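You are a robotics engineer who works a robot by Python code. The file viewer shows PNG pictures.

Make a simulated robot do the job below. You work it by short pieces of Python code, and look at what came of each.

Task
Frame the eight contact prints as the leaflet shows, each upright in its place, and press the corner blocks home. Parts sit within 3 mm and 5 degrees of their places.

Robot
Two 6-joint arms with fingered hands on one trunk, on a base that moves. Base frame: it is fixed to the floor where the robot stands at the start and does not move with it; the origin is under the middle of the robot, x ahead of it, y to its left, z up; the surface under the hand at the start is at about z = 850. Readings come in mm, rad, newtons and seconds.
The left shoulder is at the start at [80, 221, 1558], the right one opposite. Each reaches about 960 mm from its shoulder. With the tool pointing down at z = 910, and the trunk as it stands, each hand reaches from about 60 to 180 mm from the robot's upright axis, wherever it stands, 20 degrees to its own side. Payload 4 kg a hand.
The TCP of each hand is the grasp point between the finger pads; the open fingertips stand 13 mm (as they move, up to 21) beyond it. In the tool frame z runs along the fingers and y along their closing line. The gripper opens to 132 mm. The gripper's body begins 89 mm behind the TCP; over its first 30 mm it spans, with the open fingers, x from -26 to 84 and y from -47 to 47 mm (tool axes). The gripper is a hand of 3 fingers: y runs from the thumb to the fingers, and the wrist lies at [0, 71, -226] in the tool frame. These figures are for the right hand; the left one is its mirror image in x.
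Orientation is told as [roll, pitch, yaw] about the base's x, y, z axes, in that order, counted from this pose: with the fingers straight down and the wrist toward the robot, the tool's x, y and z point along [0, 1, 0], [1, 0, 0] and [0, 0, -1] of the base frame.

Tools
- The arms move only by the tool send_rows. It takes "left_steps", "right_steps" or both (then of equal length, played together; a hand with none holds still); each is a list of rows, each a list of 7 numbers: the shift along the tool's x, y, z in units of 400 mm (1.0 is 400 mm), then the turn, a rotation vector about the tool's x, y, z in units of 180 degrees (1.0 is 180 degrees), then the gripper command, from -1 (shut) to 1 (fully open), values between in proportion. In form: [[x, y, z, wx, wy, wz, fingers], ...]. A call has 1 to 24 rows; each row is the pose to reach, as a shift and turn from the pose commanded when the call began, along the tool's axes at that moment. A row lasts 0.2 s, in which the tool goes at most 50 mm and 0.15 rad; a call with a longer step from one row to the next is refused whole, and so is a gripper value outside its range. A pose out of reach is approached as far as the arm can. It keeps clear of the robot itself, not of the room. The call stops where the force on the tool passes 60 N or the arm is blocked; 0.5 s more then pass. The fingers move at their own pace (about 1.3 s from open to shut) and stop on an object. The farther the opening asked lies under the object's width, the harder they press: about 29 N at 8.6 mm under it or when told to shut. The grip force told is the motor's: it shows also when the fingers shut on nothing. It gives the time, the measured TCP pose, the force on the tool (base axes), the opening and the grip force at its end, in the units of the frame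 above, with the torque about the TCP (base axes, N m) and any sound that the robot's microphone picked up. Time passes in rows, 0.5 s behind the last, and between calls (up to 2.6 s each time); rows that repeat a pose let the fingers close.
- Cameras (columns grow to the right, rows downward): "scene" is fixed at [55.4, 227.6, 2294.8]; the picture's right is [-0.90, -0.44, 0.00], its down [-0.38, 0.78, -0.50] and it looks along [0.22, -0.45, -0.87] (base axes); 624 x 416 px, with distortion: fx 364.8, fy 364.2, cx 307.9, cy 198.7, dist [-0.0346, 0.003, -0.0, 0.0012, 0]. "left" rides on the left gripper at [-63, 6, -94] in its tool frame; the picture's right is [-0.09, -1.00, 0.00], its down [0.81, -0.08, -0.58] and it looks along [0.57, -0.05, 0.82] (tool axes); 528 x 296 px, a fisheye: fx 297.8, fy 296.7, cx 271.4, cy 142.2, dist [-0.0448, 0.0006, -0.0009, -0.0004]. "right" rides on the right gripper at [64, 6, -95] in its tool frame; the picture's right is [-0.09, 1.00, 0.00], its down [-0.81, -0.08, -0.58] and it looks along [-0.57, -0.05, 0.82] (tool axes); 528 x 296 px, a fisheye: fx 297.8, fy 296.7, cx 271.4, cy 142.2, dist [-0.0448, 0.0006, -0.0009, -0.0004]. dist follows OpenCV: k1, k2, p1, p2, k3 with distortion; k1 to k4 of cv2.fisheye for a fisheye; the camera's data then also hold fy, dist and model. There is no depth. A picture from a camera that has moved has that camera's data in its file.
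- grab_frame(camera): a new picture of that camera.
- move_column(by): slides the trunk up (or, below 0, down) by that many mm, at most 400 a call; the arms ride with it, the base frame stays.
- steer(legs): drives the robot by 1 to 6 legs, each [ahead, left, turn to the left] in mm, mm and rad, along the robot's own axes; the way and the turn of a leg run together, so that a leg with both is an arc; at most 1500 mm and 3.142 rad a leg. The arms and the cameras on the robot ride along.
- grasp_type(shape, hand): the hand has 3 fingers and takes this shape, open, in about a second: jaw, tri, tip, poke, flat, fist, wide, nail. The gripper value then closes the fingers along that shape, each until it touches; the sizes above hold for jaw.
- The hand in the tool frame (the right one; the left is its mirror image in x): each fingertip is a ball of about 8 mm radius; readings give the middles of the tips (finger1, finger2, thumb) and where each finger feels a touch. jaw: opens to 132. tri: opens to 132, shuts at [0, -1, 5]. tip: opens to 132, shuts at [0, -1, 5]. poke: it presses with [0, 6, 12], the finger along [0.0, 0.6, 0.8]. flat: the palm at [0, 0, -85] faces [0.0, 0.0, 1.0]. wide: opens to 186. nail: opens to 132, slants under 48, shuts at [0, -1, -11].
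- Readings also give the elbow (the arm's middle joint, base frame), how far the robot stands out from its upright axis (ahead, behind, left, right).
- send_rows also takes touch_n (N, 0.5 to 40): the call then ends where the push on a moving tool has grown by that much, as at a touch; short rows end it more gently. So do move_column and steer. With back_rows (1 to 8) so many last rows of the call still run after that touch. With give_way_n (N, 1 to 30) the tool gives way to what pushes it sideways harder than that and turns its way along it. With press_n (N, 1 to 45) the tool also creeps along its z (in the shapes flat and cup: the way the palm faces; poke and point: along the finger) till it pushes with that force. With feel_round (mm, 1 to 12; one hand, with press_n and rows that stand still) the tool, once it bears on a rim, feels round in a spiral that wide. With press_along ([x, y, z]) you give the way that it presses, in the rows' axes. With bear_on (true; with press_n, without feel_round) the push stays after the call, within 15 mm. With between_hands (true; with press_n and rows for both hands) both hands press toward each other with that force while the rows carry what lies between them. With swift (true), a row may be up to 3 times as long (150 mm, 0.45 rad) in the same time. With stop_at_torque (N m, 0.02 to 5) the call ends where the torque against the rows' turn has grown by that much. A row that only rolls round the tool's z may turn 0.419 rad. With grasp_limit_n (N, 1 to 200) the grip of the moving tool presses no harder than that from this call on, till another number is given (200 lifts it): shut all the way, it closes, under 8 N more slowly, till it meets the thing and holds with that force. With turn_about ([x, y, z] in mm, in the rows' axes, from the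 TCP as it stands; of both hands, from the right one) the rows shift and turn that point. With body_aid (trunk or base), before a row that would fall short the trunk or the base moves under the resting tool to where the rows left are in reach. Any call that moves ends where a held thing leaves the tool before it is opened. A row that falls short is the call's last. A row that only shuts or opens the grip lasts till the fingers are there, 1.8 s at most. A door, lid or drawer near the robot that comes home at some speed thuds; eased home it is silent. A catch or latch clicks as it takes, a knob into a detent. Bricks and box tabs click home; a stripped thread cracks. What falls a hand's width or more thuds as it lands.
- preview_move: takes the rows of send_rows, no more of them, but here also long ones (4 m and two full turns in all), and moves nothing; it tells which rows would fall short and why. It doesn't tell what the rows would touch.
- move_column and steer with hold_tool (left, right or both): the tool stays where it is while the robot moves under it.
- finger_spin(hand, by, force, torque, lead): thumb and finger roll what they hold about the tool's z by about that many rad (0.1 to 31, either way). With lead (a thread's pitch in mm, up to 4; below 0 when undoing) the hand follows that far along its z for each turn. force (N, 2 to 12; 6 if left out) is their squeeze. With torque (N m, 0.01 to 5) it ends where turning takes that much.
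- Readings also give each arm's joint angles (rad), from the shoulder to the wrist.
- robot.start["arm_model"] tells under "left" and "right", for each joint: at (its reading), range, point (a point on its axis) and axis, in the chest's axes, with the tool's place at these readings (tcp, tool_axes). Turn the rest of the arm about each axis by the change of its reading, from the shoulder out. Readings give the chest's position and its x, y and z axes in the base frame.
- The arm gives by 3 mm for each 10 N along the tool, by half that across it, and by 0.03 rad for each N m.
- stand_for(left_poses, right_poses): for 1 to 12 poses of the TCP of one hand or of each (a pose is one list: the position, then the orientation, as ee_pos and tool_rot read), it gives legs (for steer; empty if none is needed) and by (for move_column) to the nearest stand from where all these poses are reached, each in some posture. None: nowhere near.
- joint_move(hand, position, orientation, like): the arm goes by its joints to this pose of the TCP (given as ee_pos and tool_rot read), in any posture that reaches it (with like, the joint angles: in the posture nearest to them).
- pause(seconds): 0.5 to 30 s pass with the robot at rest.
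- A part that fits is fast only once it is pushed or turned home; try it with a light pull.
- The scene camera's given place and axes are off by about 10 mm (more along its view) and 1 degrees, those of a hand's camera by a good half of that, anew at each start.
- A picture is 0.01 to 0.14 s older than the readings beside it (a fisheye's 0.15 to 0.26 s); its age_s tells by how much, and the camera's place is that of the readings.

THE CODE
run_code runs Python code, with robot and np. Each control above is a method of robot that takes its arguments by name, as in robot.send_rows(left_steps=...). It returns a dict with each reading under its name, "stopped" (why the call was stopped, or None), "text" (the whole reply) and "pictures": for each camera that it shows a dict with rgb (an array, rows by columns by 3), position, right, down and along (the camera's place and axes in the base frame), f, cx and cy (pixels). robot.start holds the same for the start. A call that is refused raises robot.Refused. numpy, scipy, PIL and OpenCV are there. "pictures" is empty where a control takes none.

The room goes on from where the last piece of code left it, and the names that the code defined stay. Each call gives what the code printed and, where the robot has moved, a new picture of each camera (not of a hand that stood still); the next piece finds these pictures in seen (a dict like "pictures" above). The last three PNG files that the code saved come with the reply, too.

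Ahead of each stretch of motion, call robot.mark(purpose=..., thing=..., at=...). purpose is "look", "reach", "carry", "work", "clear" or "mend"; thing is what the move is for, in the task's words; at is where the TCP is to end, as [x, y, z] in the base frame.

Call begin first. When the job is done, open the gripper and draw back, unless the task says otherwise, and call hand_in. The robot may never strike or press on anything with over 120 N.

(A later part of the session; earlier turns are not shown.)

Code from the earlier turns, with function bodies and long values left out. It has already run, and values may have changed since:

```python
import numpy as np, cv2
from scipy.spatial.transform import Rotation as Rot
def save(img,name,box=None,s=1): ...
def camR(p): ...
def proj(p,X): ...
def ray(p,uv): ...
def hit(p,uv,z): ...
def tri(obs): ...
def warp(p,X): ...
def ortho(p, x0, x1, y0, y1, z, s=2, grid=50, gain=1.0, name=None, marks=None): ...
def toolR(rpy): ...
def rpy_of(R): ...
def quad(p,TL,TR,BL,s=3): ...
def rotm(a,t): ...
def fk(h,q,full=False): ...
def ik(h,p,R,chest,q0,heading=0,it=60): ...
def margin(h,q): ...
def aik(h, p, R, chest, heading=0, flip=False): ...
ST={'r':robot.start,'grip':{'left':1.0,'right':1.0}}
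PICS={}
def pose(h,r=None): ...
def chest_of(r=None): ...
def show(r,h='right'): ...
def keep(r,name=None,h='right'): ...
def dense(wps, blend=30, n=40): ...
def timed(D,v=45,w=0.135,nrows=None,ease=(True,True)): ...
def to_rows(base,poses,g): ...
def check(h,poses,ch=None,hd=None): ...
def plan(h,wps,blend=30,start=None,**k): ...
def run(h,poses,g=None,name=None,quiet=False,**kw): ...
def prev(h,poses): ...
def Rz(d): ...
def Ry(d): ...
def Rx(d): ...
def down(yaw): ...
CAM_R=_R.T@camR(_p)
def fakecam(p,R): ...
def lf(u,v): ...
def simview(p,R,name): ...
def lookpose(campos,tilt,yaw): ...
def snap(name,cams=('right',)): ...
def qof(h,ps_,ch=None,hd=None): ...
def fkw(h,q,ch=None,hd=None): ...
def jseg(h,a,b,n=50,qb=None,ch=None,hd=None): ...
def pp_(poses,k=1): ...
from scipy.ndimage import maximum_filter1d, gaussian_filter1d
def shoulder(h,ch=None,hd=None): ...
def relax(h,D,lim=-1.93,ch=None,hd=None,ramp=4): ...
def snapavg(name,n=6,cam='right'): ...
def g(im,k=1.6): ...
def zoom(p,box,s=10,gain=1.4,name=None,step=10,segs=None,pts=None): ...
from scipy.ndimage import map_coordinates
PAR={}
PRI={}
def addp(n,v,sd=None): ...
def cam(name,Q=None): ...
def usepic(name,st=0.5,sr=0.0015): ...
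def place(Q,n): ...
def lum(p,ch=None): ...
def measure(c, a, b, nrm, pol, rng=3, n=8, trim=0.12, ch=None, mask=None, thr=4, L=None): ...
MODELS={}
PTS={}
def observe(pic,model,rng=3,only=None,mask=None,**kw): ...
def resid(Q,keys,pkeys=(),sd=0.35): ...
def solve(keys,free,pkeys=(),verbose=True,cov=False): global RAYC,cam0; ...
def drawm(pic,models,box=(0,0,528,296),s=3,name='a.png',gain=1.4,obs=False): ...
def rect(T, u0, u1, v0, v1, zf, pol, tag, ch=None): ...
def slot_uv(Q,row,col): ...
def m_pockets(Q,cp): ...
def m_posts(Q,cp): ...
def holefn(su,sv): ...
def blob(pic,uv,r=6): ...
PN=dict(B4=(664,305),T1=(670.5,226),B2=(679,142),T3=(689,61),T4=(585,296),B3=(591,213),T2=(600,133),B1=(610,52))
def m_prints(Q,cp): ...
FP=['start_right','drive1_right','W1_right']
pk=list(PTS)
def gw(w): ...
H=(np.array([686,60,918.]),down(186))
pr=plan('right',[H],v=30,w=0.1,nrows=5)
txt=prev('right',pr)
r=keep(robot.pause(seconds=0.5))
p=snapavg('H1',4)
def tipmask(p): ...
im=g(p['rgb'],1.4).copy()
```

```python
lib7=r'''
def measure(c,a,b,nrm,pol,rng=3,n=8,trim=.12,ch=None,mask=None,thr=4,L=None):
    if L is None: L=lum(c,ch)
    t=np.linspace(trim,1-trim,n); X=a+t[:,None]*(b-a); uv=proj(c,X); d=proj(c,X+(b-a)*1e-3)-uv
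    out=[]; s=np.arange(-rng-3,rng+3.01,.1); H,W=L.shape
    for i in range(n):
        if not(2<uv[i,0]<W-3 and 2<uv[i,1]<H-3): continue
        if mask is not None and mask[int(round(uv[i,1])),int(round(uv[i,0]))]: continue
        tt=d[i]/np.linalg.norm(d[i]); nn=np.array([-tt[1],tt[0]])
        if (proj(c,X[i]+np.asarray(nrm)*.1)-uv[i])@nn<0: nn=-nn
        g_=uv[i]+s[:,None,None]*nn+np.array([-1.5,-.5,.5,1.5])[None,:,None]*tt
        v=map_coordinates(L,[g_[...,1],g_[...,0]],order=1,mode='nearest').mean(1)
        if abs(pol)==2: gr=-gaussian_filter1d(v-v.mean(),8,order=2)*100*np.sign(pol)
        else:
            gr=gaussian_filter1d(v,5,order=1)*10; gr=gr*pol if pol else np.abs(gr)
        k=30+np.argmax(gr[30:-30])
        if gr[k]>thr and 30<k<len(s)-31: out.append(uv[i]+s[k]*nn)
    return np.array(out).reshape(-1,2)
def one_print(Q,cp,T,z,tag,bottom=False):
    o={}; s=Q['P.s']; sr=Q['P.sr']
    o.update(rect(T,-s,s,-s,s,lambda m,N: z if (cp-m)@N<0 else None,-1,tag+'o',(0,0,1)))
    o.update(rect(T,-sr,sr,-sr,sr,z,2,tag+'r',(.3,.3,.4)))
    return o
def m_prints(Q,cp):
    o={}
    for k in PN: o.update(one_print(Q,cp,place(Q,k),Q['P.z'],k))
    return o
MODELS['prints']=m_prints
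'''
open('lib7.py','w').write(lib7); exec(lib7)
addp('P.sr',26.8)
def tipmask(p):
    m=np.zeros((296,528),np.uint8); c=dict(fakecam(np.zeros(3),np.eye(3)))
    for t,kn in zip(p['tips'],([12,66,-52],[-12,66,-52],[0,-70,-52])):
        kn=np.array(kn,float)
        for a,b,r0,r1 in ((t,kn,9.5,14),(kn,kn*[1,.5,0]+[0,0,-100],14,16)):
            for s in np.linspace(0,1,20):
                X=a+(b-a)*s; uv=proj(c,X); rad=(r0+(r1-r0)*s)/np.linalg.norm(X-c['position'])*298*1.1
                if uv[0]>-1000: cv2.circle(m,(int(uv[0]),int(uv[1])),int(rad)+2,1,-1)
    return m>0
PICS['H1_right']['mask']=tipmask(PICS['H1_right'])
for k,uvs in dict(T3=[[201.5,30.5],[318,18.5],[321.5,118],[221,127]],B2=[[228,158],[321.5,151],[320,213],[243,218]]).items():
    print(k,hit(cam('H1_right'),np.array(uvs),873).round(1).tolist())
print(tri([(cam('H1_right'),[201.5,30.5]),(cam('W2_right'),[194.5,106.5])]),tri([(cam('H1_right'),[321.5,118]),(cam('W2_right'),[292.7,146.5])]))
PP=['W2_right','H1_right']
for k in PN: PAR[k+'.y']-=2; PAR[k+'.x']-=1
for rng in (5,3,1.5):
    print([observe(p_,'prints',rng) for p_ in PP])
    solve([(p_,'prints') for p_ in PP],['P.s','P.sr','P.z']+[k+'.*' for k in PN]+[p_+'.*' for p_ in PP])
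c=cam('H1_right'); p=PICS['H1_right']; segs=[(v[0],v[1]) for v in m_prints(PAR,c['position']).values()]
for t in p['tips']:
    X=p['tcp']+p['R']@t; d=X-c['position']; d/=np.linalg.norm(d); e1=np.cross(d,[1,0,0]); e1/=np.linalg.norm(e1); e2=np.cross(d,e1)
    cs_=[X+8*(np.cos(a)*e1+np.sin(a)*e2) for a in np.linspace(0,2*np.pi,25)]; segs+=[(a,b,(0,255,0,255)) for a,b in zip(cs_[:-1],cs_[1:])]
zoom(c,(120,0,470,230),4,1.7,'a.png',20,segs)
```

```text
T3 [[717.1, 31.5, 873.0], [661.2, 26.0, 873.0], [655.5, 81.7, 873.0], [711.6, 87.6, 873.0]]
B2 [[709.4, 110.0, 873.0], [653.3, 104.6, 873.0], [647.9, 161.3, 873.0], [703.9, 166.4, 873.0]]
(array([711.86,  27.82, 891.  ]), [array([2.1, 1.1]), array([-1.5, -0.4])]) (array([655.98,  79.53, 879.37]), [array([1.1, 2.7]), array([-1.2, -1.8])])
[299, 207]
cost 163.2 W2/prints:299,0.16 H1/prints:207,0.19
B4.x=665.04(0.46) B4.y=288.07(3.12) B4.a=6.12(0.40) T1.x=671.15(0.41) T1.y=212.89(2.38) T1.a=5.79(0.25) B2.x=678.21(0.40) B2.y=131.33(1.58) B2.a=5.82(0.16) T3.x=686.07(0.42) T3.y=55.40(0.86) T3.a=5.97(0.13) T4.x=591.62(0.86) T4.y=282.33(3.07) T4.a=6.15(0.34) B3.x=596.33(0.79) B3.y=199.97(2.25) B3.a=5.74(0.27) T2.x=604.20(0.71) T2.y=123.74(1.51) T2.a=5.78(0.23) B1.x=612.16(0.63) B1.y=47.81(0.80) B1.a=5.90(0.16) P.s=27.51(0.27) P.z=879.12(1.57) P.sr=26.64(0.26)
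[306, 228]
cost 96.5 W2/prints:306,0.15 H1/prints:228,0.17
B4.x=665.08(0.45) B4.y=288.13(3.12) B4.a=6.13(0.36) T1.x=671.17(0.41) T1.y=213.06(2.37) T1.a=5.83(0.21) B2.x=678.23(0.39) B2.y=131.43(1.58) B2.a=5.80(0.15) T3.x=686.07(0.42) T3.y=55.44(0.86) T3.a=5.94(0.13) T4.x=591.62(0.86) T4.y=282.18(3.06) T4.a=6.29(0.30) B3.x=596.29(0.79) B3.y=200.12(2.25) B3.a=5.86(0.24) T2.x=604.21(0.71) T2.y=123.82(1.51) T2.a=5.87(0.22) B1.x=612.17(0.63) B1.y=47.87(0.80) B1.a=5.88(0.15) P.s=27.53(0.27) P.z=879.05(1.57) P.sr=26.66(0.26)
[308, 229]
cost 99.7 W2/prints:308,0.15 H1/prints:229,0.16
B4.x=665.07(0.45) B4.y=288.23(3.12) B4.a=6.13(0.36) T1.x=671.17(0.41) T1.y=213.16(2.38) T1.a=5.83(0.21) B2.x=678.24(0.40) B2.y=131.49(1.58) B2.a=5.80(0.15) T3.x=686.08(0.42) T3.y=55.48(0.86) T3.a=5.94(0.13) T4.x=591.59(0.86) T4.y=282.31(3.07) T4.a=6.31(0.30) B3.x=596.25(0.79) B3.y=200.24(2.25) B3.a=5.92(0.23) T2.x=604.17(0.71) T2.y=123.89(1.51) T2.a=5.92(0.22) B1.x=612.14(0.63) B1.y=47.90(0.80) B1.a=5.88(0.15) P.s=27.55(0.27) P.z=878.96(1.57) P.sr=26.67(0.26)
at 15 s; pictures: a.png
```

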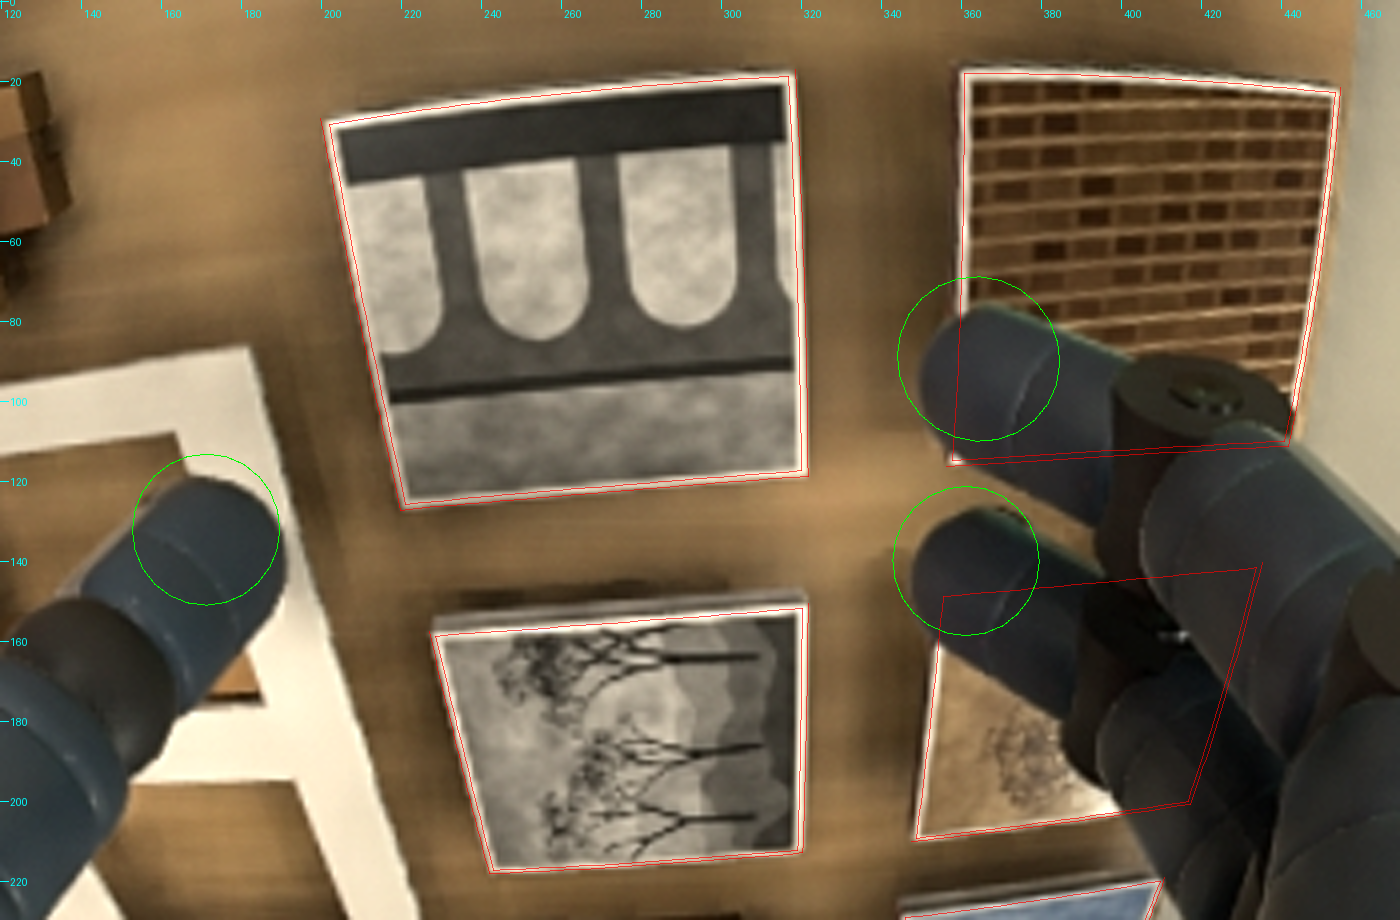

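```python
import copy
KEYS=[(p_,m_) for p_ in FP for m_ in ('pock','post')]+[(p_,'prints') for p_ in PP]
FREE=['F.*','ct*','cr*','P.s','P.sr','P.z']+[k+'.*' for k in PN]+[p_+'.*' for p_ in FP+PP+['lookA_right']]
P0=dict(PAR)
for mix in (0,0.5,1):
    CAMMIX=mix; PAR.update(P0); s=solve(KEYS,FREE,pk,verbose=False)
    print(mix,'cost %.1f'%s.cost,{n:round(PAR[n]*(1000 if n[1]=='r' else 1),2) for n in ('ctx','cty','ctz','crx','cry','crz','F.z','F.a','F.su','F.pv','P.z','P.s')})
    for p_ in FP+PP: print('   ',p_,np.array([PAR[p_+'.t'+k] for k in 'xyz']),1000*np.array([PAR[p_+'.r'+k] for k in 'xyz']))
for p_ in FP+PP+['lookA_right']:
    p=PICS[p_]; print(p_,p['R'].T@(p['position']-p['tcp']),1000*Rot.from_matrix(CAM_R.T@p['R'].T@camR(p)).as_rotvec())
```

```text
0 cost 145.3 {'ctx': np.float64(-1.52), 'cty': np.float64(2.53), 'ctz': np.float64(-0.89), 'crx': np.float64(-3.58), 'cry': np.float64(-3.74), 'crz': np.float64(9.17), 'F.z': np.float64(867.51), 'F.a': np.float64(4.36), 'F.su': np.float64(28.82), 'F.pv': np.float64(65.37), 'P.z': np.float64(878.87), 'P.s': np.float64(27.55)}
    start_right [-0.13 -0.    0.62] [-0.08 -1.06  0.04]
    drive1_right [ 0.31 -0.08 -0.21] [-0.93 -0.24  0.75]
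    W1_right [-0.15 -0.07 -0.31] [-0.12 -0.02 -0.36]
    W2_right [ 0.43 -1.11 -0.88] [-1.45 -1.71 -6.06]
    H1_right [-0.43  1.11  0.88] [0.22 0.42 5.62]
0.5 cost 141.2 {'ctx': np.float64(-1.26), 'cty': np.float64(2.01), 'ctz': np.float64(-0.04), 'crx': np.float64(-3.0), 'cry': np.float64(-3.8), 'crz': np.float64(8.67), 'F.z': np.float64(866.16), 'F.a': np.float64(4.4), 'F.su': np.float64(28.85), 'F.pv': np.float64(65.42), 'P.z': np.float64(877.02), 'P.s': np.float64(27.7)}
    start_right [-0.17  0.02  0.44] [-0.32 -0.94  0.37]
    drive1_right [ 0.32 -0.1  -0.06] [-1.01 -0.69  0.76]
    W1_right [-0.13 -0.11 -0.29] [-0.26  0.1  -0.76]
    W2_right [ 0.34 -0.93 -0.76] [-1.6  -1.8  -5.75]
    H1_right [-0.34  0.93  0.76] [0.13 0.24 5.39]
1 cost 138.6 {'ctx': np.float64(-0.99), 'cty': np.float64(1.49), 'ctz': np.float64(0.81), 'crx': np.float64(-2.41), 'cry': np.float64(-3.85), 'crz': np.float64(8.16), 'F.z': np.float64(864.82), 'F.a': np.float64(4.43), 'F.su': np.float64(28.87), 'F.pv': np.float64(65.47), 'P.z': np.float64(875.16), 'P.s': np.float64(27.84)}
    start_right [-0.21  0.04  0.27] [-0.57 -0.81  0.71]
    drive1_right [ 0.32 -0.12  0.1 ] [-1.09 -1.14  0.77]
    W1_right [-0.12 -0.15 -0.26] [-0.41  0.23 -1.16]
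    W2_right [ 0.25 -0.75 -0.64] [-1.74 -1.88 -5.44]
    H1_right [-0.25  0.75  0.64] [0.04 0.06 5.16]
start_right [ 63.29   6.11 -93.85] [-0. -0. -0.]
drive1_right [ 62.65   5.63 -95.12] [1.43 1.11 0.98]
W1_right [ 62.95   4.53 -94.62] [ 1.65 -1.63  0.6 ]
W2_right [ 62.51   4.78 -94.33] [ 1.62 -0.75 -1.17]
H1_right [ 63.85   4.66 -94.24] [ 1.49 -1.37 -0.31]
lookA_right [ 62.76   5.48 -95.79] [ 0.47  0.76 -3.05]
at 15 s; pictures: none, as the robot has not moved
```

```python
CAMMIX=0.5
for n in list(PRI):
    if '_right.t' in n: PRI[n]=(0,0.7)
    if '_right.r' in n: PRI[n]=(0,0.003)
def toolcam(Q=None):
    Q=Q or PAR; c=dict(robot.start['pictures']['right'])
    M=CAM_RM@Rot.from_rotvec([Q['crx'],Q['cry'],Q['crz']]).as_matrix()
    c.update(position=CAM_TM+np.array([Q['ctx'],Q['cty'],Q['ctz']]),right=M[:,0],down=M[:,1],along=M[:,2]); return c
allp=[PICS[n] for n in FP+PP+['lookA_right']]
CAM_T=np.mean([p['R'].T@(p['position']-p['tcp']) for p in allp],0); CAM_R=Rot.from_matrix([p['R'].T@camR(p) for p in allp]).mean().as_matrix()
CAM_TM,CAM_RM=CAM_T,CAM_R; print(CAM_T)
s=solve(KEYS,FREE,pk)
for n in ('start_right','drive1_right','W1_right','W2_right','lookA_right'): PICS[n]['tips']=np.array([[12.2,74.1,5.1],[-12.3,73.9,4.9],[0.2,-75.3,4.2]])
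def circles(c,tips,rad=8):
    segs=[]
    for X in tips:
        d=X-c['position']; d=d/np.linalg.norm(d); e1=np.cross(d,[1,0,0.1]); e1/=np.linalg.norm(e1); e2=np.cross(d,e1)
        cs_=[X+rad*(np.cos(a)*e1+np.sin(a)*e2) for a in np.linspace(0,2*np.pi,25)]; segs+=[(a,b,(0,255,0,200)) for a,b in zip(cs_[:-1],cs_[1:])]
    return segs
def tc(name):
    c=toolcam(); c['rgb']=PICS[name]['rgb']; return c
a=zoom(tc('H1_right'),(140,100,210,180),8,2,None,10,circles(toolcam(),PICS['H1_right']['tips']))
b=zoom(tc('H1_right'),(335,60,405,170),8,2,None,10,circles(toolcam(),PICS['H1_right']['tips']))
c_=zoom(tc('W1_right'),(70,110,140,190),8,1.5,None,10,circles(toolcam(),PICS['W1_right']['tips']))
d=zoom(tc('W1_right'),(405,60,475,170),8,1.5,None,10,circles(toolcam(),PICS['W1_right']['tips']))
save(np.hstack([np.vstack([a,b]),np.vstack([c_,d])]),'a.png')
```

```text
[ 63.     5.2  -94.66]
cost 124.4 start/pock:92,0.13 start/post:10,0.17 drive1/pock:143,0.15 drive1/post:7,0.09 W1/pock:214,0.15 W1/post:20,0.11 W2/prints:308,0.16 H1/prints:229,0.18
ctx=-1.16(0.80) crx=-3.39(1.42) cty=2.40(0.78) cry=-3.54(2.34) ctz=0.42(2.43) crz=8.57(2.86) F.x=764.25(0.71) F.y=-332.26(0.71) F.a=4.41(0.18) F.z=866.12(2.68) F.hr=2.05(0.12) F.su=28.85(0.11) F.sv=28.81(0.12) F.pu=69.27(0.26) F.pv=65.43(0.25) F.hu=83.72(0.34) F.hv=144.26(0.56) F.zp=874.77(2.65) F.pi=5.54(0.18) F.po=15.40(0.21) B4.x=665.04(1.19) B4.y=288.98(4.35) B4.a=6.09(0.42) T1.x=671.18(1.01) T1.y=213.75(3.33) T1.a=5.87(0.30) B2.x=678.30(0.89) B2.y=131.85(2.27) B2.a=5.84(0.27) T3.x=686.22(0.91) T3.y=55.58(1.38) T3.a=5.98(0.25) T4.x=591.37(1.53) T4.y=282.90(4.26) T4.a=6.29(0.37) B3.x=596.03(1.32) B3.y=200.66(3.14) B3.a=5.94(0.32) T2.x=603.96(1.15) T2.y=124.12(2.16) T2.a=5.93(0.31) B1.x=611.95(1.05) B1.y=47.90(1.28) B1.a=5.91(0.27) P.s=27.65(0.38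) P.z=877.12(3.38) P.sr=26.77(0.37)
at 15 s; pictures: a.png
```

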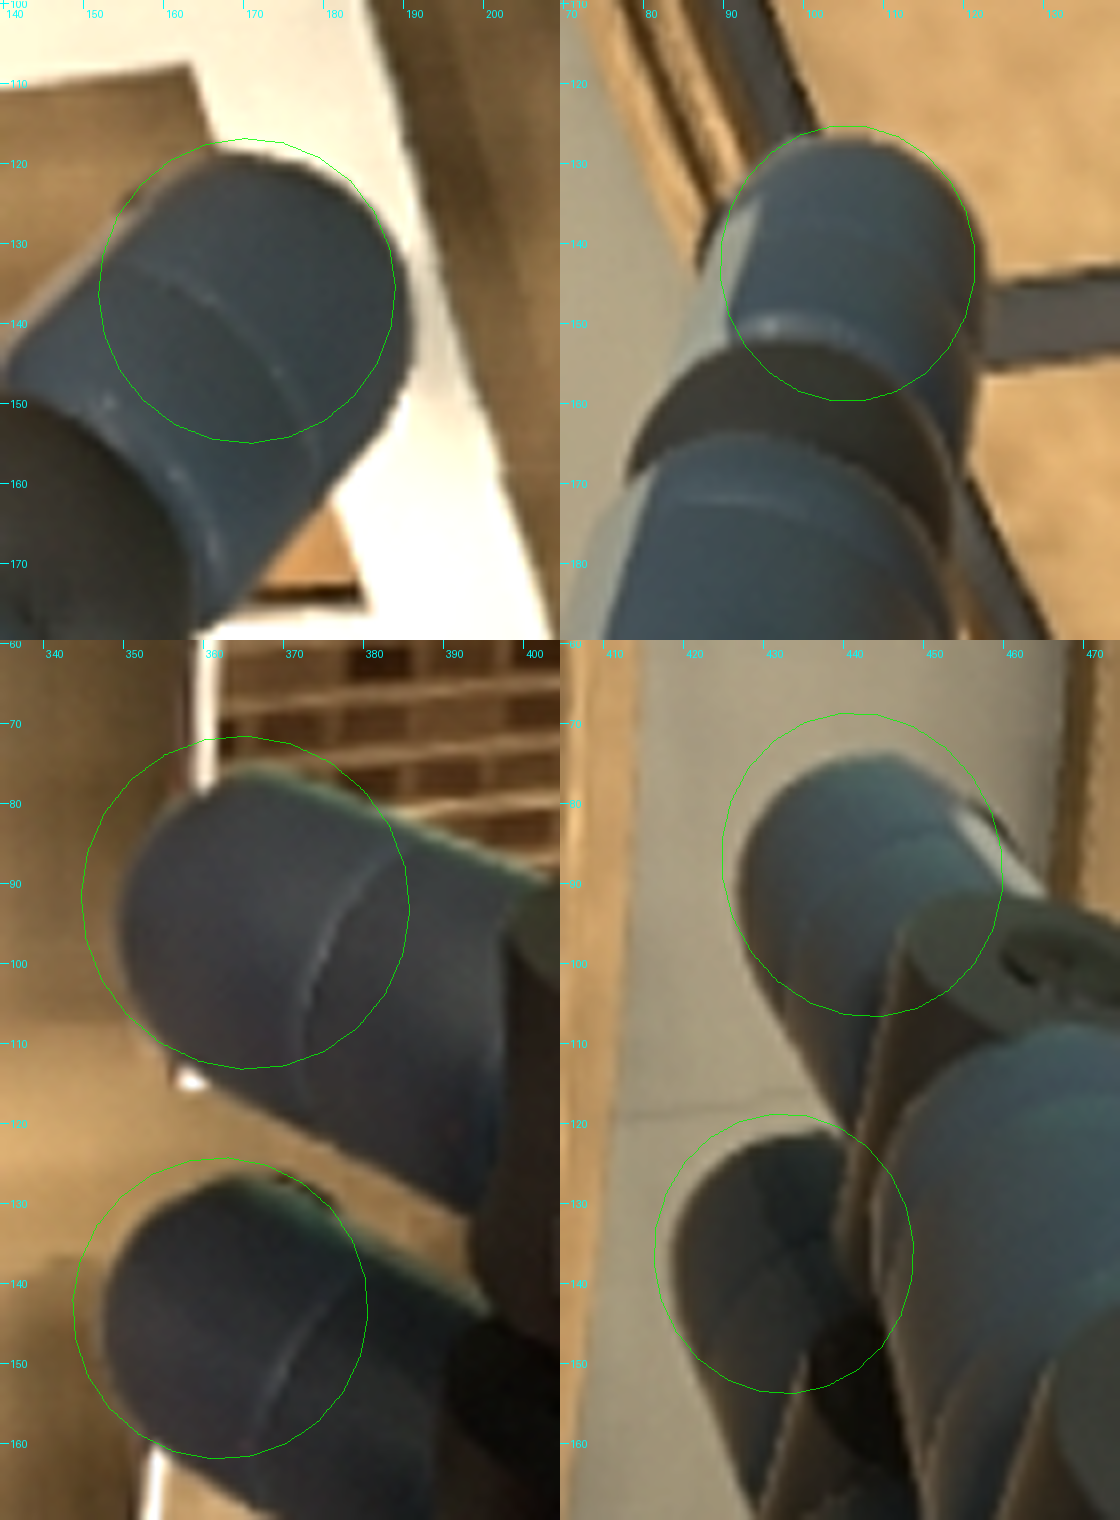

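```python
PICS['TOOL']=dict(robot.start['pictures']['right'])
_cam_old=cam
def cam(name,Q=None):
    if name=='TOOL': return toolcam(Q)
    return _cam_old(name,Q)
addp('tip.r',7.8,0.4)
def padfn(t,side):
    def f(Q):
        c=toolcam(Q); d=t-c['position']; d=d/np.linalg.norm(d); e=c['right']-d*(d@c['right']); e/=np.linalg.norm(e)
        return t+side*Q['tip.r']*e
    return f
for nm,tp,uvs in (('h',PICS['H1_right']['tips'],[[349.3,94.5],[347.5,145],[191.2,140]]),('o',PICS['W1_right']['tips'],[[427,90.5],[418.5,136.5],[123,144]])):
    for i in range(3): PTS[('tip',nm,i)]=('TOOL',padfn(tp[i],1 if i==2 else -1),uvs[i],np.array([0.9,2.0]))
pk=list(PTS)
# mat
X1=hit(cam('H1_right'),np.array([[182,87],[16,120]]),875); print(X1, hit(cam('W2_right'),np.array([191.5,144.]),875))
for n,v in dict(a=5.9,z=875,su=74,sv=137,w=24.5,t=3).items(): addp('M.'+n,v)
cM=X1[0]+Rz(5.9)@[74,137,0]; addp('M.x',cM[0]); addp('M.y',cM[1])
def mat_segs(Q,cp,T,z):
    o=rect(T,-Q['M.su'],Q['M.su'],-Q['M.sv'],Q['M.sv'],lambda m,N: z if (cp-m)@N<0 else None,-1,'o',(0,0,1)); w=Q['M.w']
    for r_ in range(2):
        for c_ in range(4):
            u,v=slot_uv(Q,r_,c_)
            o.update(rect(T,u-w,u+w,v-w,v+w,lambda m,N: z if (cp-m)@N>0 else None,1,'w%d%d'%(r_,c_),(0,0,1)))
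    return o
MODELS['mat']=lambda Q,cp: mat_segs(Q,cp,place(Q,'M'),Q['M.z'])
def m_pbot(Q,cp):
    o={}; s=Q['P.s']
    for k in ('B2','T1','B3','T2'): o.update({n:v for n,v in rect(place(Q,k),-s,s,-s,s,Q['P.z']-Q['P.t'],-1,k,(0,0,1)).items() if n.endswith('r')})
    return o
MODELS['pbot']=m_pbot
drawm('H1_right',['mat','pbot'],(0,60,440,296),3,name='a.png')
drawm('W2_right',['mat','pbot'],(90,120,420,296),4,name='b.png')
```

```text
[[729.66  62.17 875.  ]
 [876.9   77.95 875.  ]] [730.67  62.72 875.  ]
at 15 s; pictures: a.png, b.png
```

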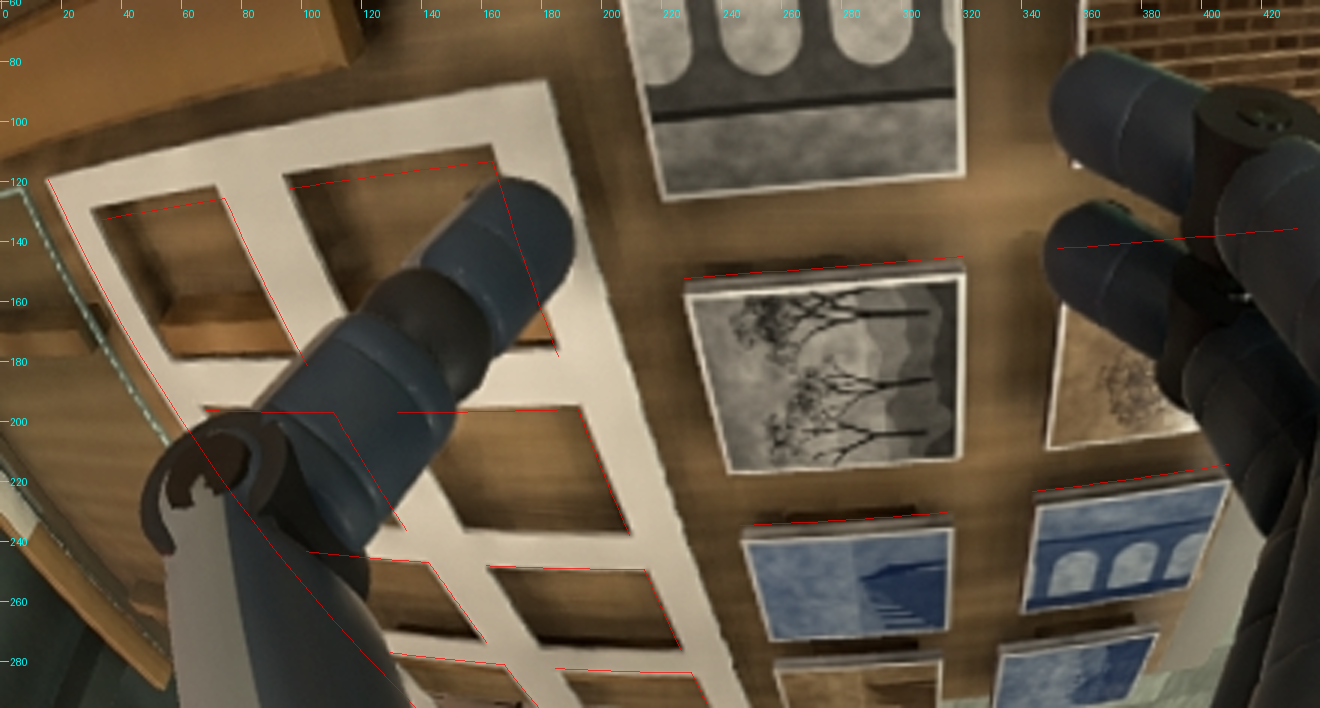

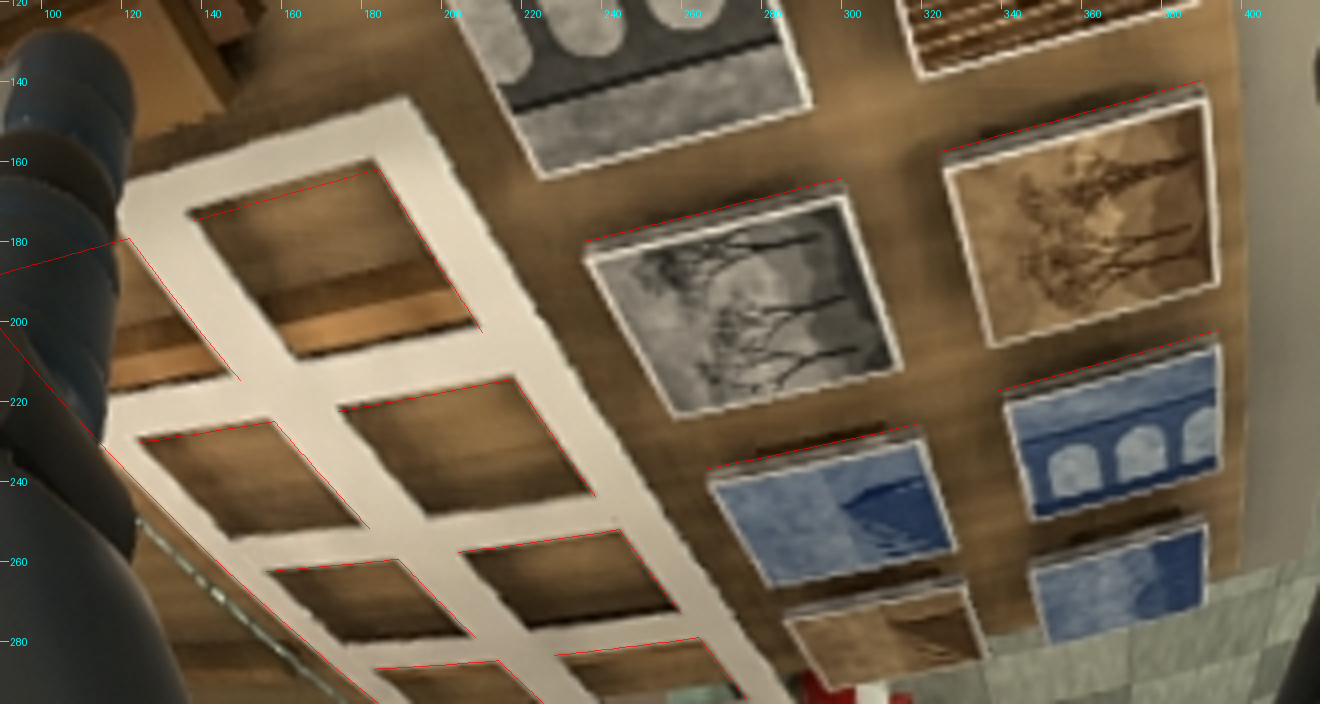

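```python
addp('M.t',2,1); PRI['M.sv']=(137,3)
def mat_segs(Q,cp,T,z):
    o=rect(T,-Q['M.su'],Q['M.su'],-Q['M.sv'],Q['M.sv'],lambda m,N: z if (cp-m)@N<0 else z-Q['M.t'],-1,'o',(0,0,1)); w=Q['M.w']
    for r_ in range(2):
        for c_ in range(4):
            u,v=slot_uv(Q,r_,c_)
            o.update(rect(T,u-w,u+w,v-w,v+w,lambda m,N: z if (cp-m)@N>0 else z-Q['M.t'],1,'w%d%d'%(r_,c_),(0,0,1)))
    return o
PAR['P.t']=3.5
K2=KEYS+[(p_,m_) for p_ in PP for m_ in ('mat','pbot')]
for rng in (5,2):
    print([observe(p_,'mat',rng,thr=10) for p_ in PP],[observe(p_,'pbot',1.2,thr=2) for p_ in PP])
    s=solve(K2,FREE+['M.*','P.t','tip.r'],pk)
for k in pk:
    if k[0]=='tip': print(k,proj(toolcam(),PTS[k][1](PAR))-PTS[k][2])
for p_ in FP+PP: print('   ',p_,np.array([PAR[p_+'.t'+k] for k in 'xyz']),1000*np.array([PAR[p_+'.r'+k] for k in 'xyz']))
drawm('H1_right',['mat','pbot'],(60,60,360,296),4,name='a.png')
T=place(PAR,'M'); print('mat corner',T(-PAR['M.su'],-PAR['M.sv'],0), Rz(-PAR['T3.a'])@(T(-PAR['M.su'],-PAR['M.sv'],0)-place(PAR,'T3')(0,0,0)))
```

```text
[185, 141] [22, 15]
cost 205.7 start/pock:92,0.13 start/post:10,0.20 drive1/pock:143,0.15 drive1/post:7,0.08 W1/pock:214,0.15 W1/post:20,0.12 W2/prints:308,0.16 H1/prints:229,0.17 W2/mat:185,0.15 W2/pbot:22,0.16 H1/mat:141,0.19 H1/pbot:15,0.19
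ctx=-0.18(0.47) crx=-4.00(1.40) cty=1.33(0.36) cry=-3.48(2.15) ctz=0.87(0.69) crz=7.94(2.51) F.x=763.61(0.59) F.y=-332.81(0.57) F.a=4.44(0.16) F.z=864.97(0.91) F.hr=2.05(0.12) F.su=28.97(0.09) F.sv=28.93(0.09) F.pu=69.56(0.19) F.pv=65.71(0.18) F.hu=84.06(0.27) F.hv=144.88(0.42) F.zp=873.67(0.90) F.pi=5.55(0.18) F.po=15.44(0.21) B4.x=666.06(1.04) B4.y=293.97(1.46) B4.a=6.11(0.41) T1.x=672.35(0.81) T1.y=217.21(1.17) T1.a=5.91(0.28) B2.x=679.64(0.62) B2.y=133.82(0.90) B2.a=5.90(0.25) T3.x=687.74(0.55) T3.y=56.13(0.72) T3.a=6.02(0.24) T4.x=591.06(1.09) T4.y=287.52(1.43) T4.a=6.34(0.36) B3.x=595.90(0.85) B3.y=203.62(1.12) B3.a=6.00(0.30) T2.x=604.03(0.67) T2.y=125.79(0.87) T2.a=6.01(0.29) B1.x=612.25(0.58) B1.y=48.23(0.70) B1.a=5.98(0.25) P.s=28.13(0.13) P.z=874.07(1.07) P.t=4.54(0.09) P.sr=27.24(0.12) tip.r=7.69(0.28) M.a=5.92(0.21) M.z=878.07(0.93) M.su=73.07(0.22) M.sv=133.73(0.39) M.w=25.15(0.13) M.t=1.73(0.20) M.x=789.12(0.82) M.y=200.99(1.01)
[182, 140] [28, 19]
cost 189.4 start/pock:92,0.13 start/post:10,0.20 drive1/pock:143,0.15 drive1/post:7,0.08 W1/pock:214,0.15 W1/post:20,0.12 W2/prints:308,0.17 H1/prints:229,0.16 W2/mat:182,0.16 W2/pbot:28,0.12 H1/mat:140,0.16 H1/pbot:19,0.17
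ctx=-0.17(0.47) crx=-4.03(1.40) cty=1.33(0.36) cry=-3.46(2.15) ctz=0.87(0.69) crz=7.96(2.51) F.x=763.61(0.59) F.y=-332.81(0.57) F.a=4.44(0.16) F.z=864.98(0.90) F.hr=2.05(0.12) F.su=28.97(0.09) F.sv=28.93(0.09) F.pu=69.56(0.19) F.pv=65.70(0.18) F.hu=84.06(0.27) F.hv=144.88(0.42) F.zp=873.68(0.90) F.pi=5.55(0.18) F.po=15.44(0.21) B4.x=666.05(1.04) B4.y=294.08(1.45) B4.a=6.11(0.41) T1.x=672.35(0.81) T1.y=217.31(1.16) T1.a=5.92(0.28) B2.x=679.64(0.62) B2.y=133.87(0.90) B2.a=5.91(0.25) T3.x=687.74(0.55) T3.y=56.15(0.72) T3.a=6.02(0.24) T4.x=591.03(1.09) T4.y=287.64(1.43) T4.a=6.34(0.36) B3.x=595.88(0.85) B3.y=203.66(1.11) B3.a=6.02(0.30) T2.x=604.01(0.67) T2.y=125.84(0.87) T2.a=5.99(0.28) B1.x=612.23(0.58) B1.y=48.25(0.70) B1.a=5.98(0.25) P.s=28.13(0.13) P.z=874.04(1.06) P.t=4.58(0.09) P.sr=27.25(0.12) tip.r=7.69(0.28) M.a=5.92(0.21) M.z=878.07(0.93) M.su=73.08(0.22) M.sv=133.77(0.38) M.w=25.19(0.13) M.t=1.80(0.20) M.x=789.17(0.82) M.y=201.06(1.01)
('tip', 'h', 0) [-0.91 -0.32]
('tip', 'h', 1) [-0.65  0.31]
('tip', 'h', 2) [-0.24 -2.07]
('tip', 'o', 0) [ 0.65 -1.9 ]
('tip', 'o', 1) [0.36 1.76]
('tip', 'o', 2) [0.02 0.39]
    start_right [-0.39 -0.8   0.42] [-0.11 -1.63  0.1 ]
    drive1_right [ 0.76 -0.07 -0.17] [-1.2  -1.64  1.11]
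    W1_right [-0.41  0.56 -0.12] [ 0.08  0.57 -0.96]
    W2_right [ 0.02 -1.23 -0.43] [-1.29 -4.33 -6.12]
    H1_right [-0.02  1.23  0.43] [ 0.15 -0.5   5.54]
mat corner [730.27  60.46   0.  ] [42.75 -0.17  0.  ]
at 15 s; pictures: a.png
```

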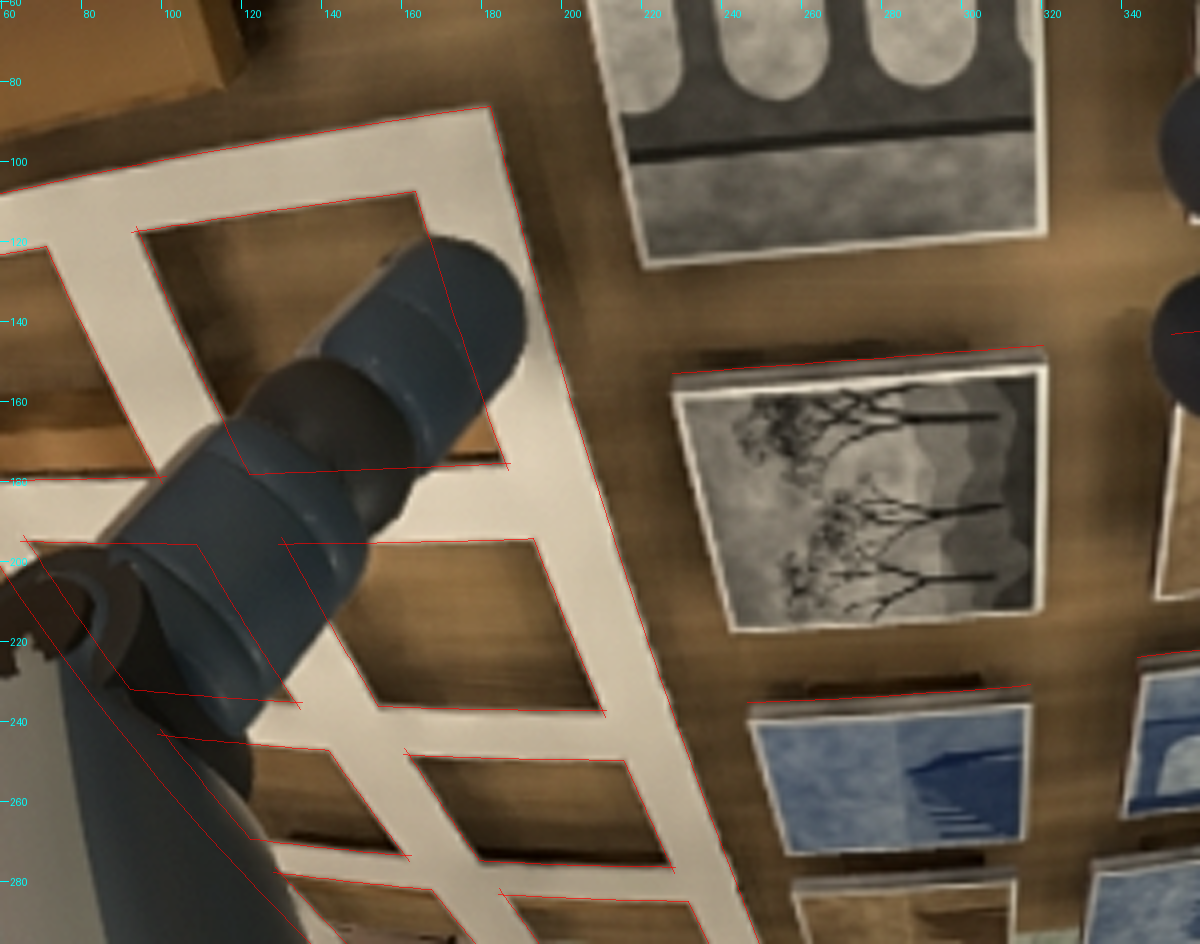

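```python
tcam=toolcam()
def hitx(c,uv,x):
    r=ray(c,np.array(uv,float)); return c['position']+r*(x-c['position'][0])/r[0]
for nm,uv,x in [('f1 dip H1',(419,99),20),('f1 dip open',(467,100),20),('f1 pip H1',(484,157),22),('f1 pip open',(495,163),22),('th ip H1',(68,219),10),('th dip H1',(141,171),0),('th dip open',(99,167),0),('f1 cap ring H1',(383,103),12),('f2 dip H1',(412,159),-4)]:
    print(nm,hitx(tcam,uv,x))
zoom(tc('H1_right'),(330,60,528,250),6,2.6,'a.png',10)
zoom(tc('H1_right'),(30,100,210,296),6,2.2,'b.png',10)
```

```text
f1 dip H1 [ 20.    50.01 -15.92]
f1 dip open [ 20.    69.19 -17.87]
f1 pip H1 [ 22.    53.89 -49.54]
f1 pip open [ 22.    55.97 -52.26]
th ip H1 [ 10.   -59.9  -49.93]
th dip H1 [ -0.   -48.59 -16.32]
th dip open [  0.   -71.7  -12.22]
f1 cap ring H1 [12.   42.19 -3.01]
f2 dip H1 [ -4.    51.16 -17.07]
at 15 s; pictures: a.png, b.png
```

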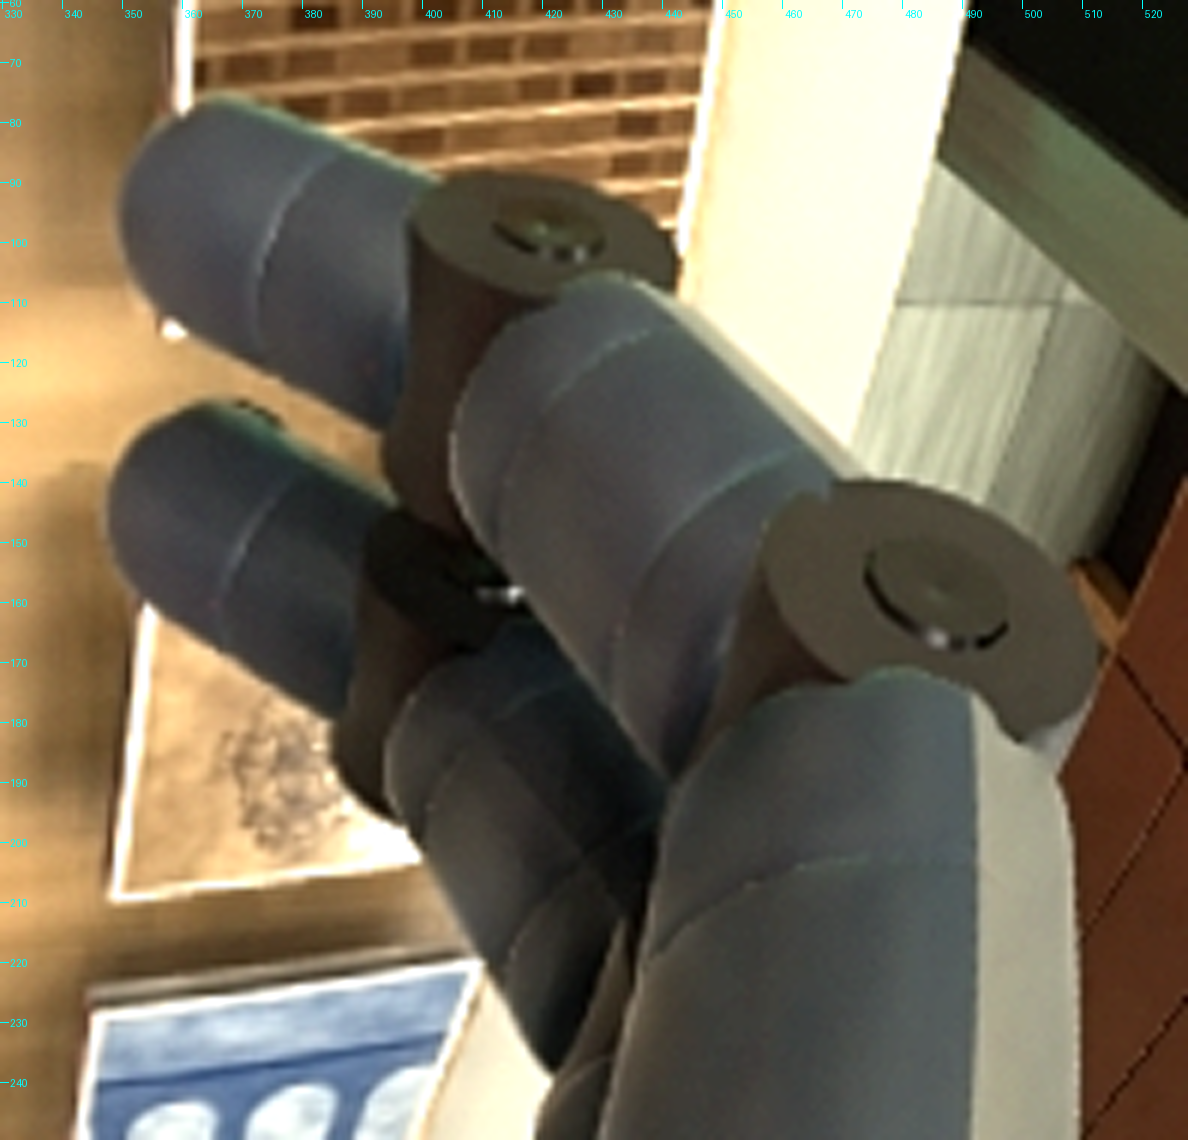

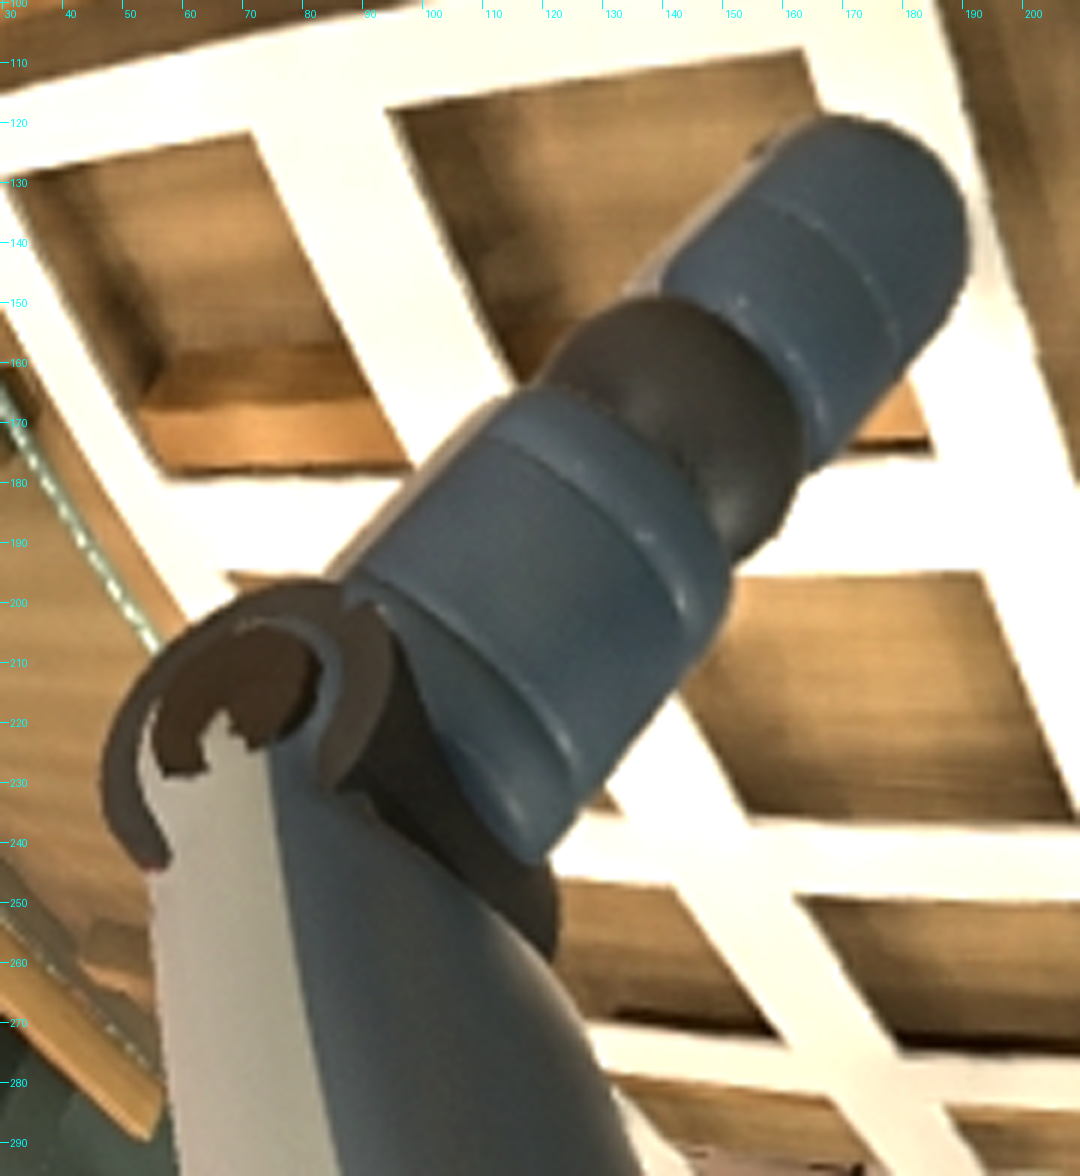

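```python
def truepose(name):
    c=cam(name); t=toolcam(); R=camR(c)@camR(t).T; return c['position']-R@t['position'],R
def runb(base,poses,g=None,quiet=False,h='right',**kw):
    if g is None: g=ST['grip'][h]
    g=np.array(np.broadcast_to(g,(len(poses),)),float)
    n=len(poses); k=int(np.ceil(n/24)); idx=np.array_split(np.arange(n),k)
    for ii in idx:
        r=robot.send_rows(**{h+'_steps':to_rows(base,[poses[i] for i in ii],g[ii])},**kw)
        keep(r); base=poses[ii[-1]]; ST['grip'][h]=float(g[ii[-1]])
        if r['stopped']: break
    if not quiet: show(r,h)
    return r
def look(name,n=3,settle=True):
    if settle: robot.grab_frame(camera='right')
    p=snapavg(name,n); p['tips']=np.array(ST['r']['right_fingertips']); p['mask']=tipmask(p); usepic(name+'_right',0.7,0.003)
    for k in 'xyz': PAR[name+'_right.t'+k]=0; PAR[name+'_right.r'+k]=0
    return p
b=truepose('H1_right'); print(b[0],np.degrees(rpy_of(b[1])))
Rg=down(180+PAR['T3.a']); Pg=place(PAR,'T3')(0,0,PAR['P.z']-1.8+4.4)-Rg@[-10.5,1.8,0]; print(Pg)
pr=plan('right',[(Pg+[0,0,22],Rg),(Pg,Rg)],blend=8,start=b,v=12)
print(len(pr),check('right',pr))
r=runb(b,pr,touch_n=4)
p=look('G1'); 
print(observe('G1_right','prints',5),observe('G1_right','mat',5,thr=10))
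solve([('G1_right','prints'),('G1_right','mat')],['G1_right.*'])
print(observe('G1_right','prints',2),observe('G1_right','mat',2,thr=10))
solve([('G1_right','prints'),('G1_right','mat')],['G1_right.*'])
b=truepose('G1_right'); print(b[0],np.degrees(rpy_of(b[1])),'print in tool',b[1].T@(place(PAR,'T3')(0,0,PAR['P.z'])-b[0]))
drawm('G1_right',['prints','mat'],name='a.png')
```

```text
[684.66  62.32 918.31] [  -0.11    0.16 -173.77]
[690.63  45.89 876.64]
7 (array([0.28, 0.27, 0.26, 0.26, 0.27, 0.27, 0.28]), np.float64(0.03118542837854399))
t 17.4 stop: None | pos [692.1, 45.6, 873.9] rpy [  -0.1    0.1 -174.1] F [-0.5, -0.9, 1.0] T [-0.04, 0.02, 0.03] w 63.3 gf 0.0
    right joints allow a turn about the tool's z of: [5.934, -0.175]
110 49
cost 67.8 G1/prints:110,0.28 G1/mat:49,0.58

117 61
cost 80.6 G1/prints:117,0.26 G1/mat:61,0.59

[690.66  46.2  876.  ] [  -0.06    0.19 -173.84] print in tool [-10.2    1.84   1.97]
at 17 s; pictures: scene, right, a.png
```

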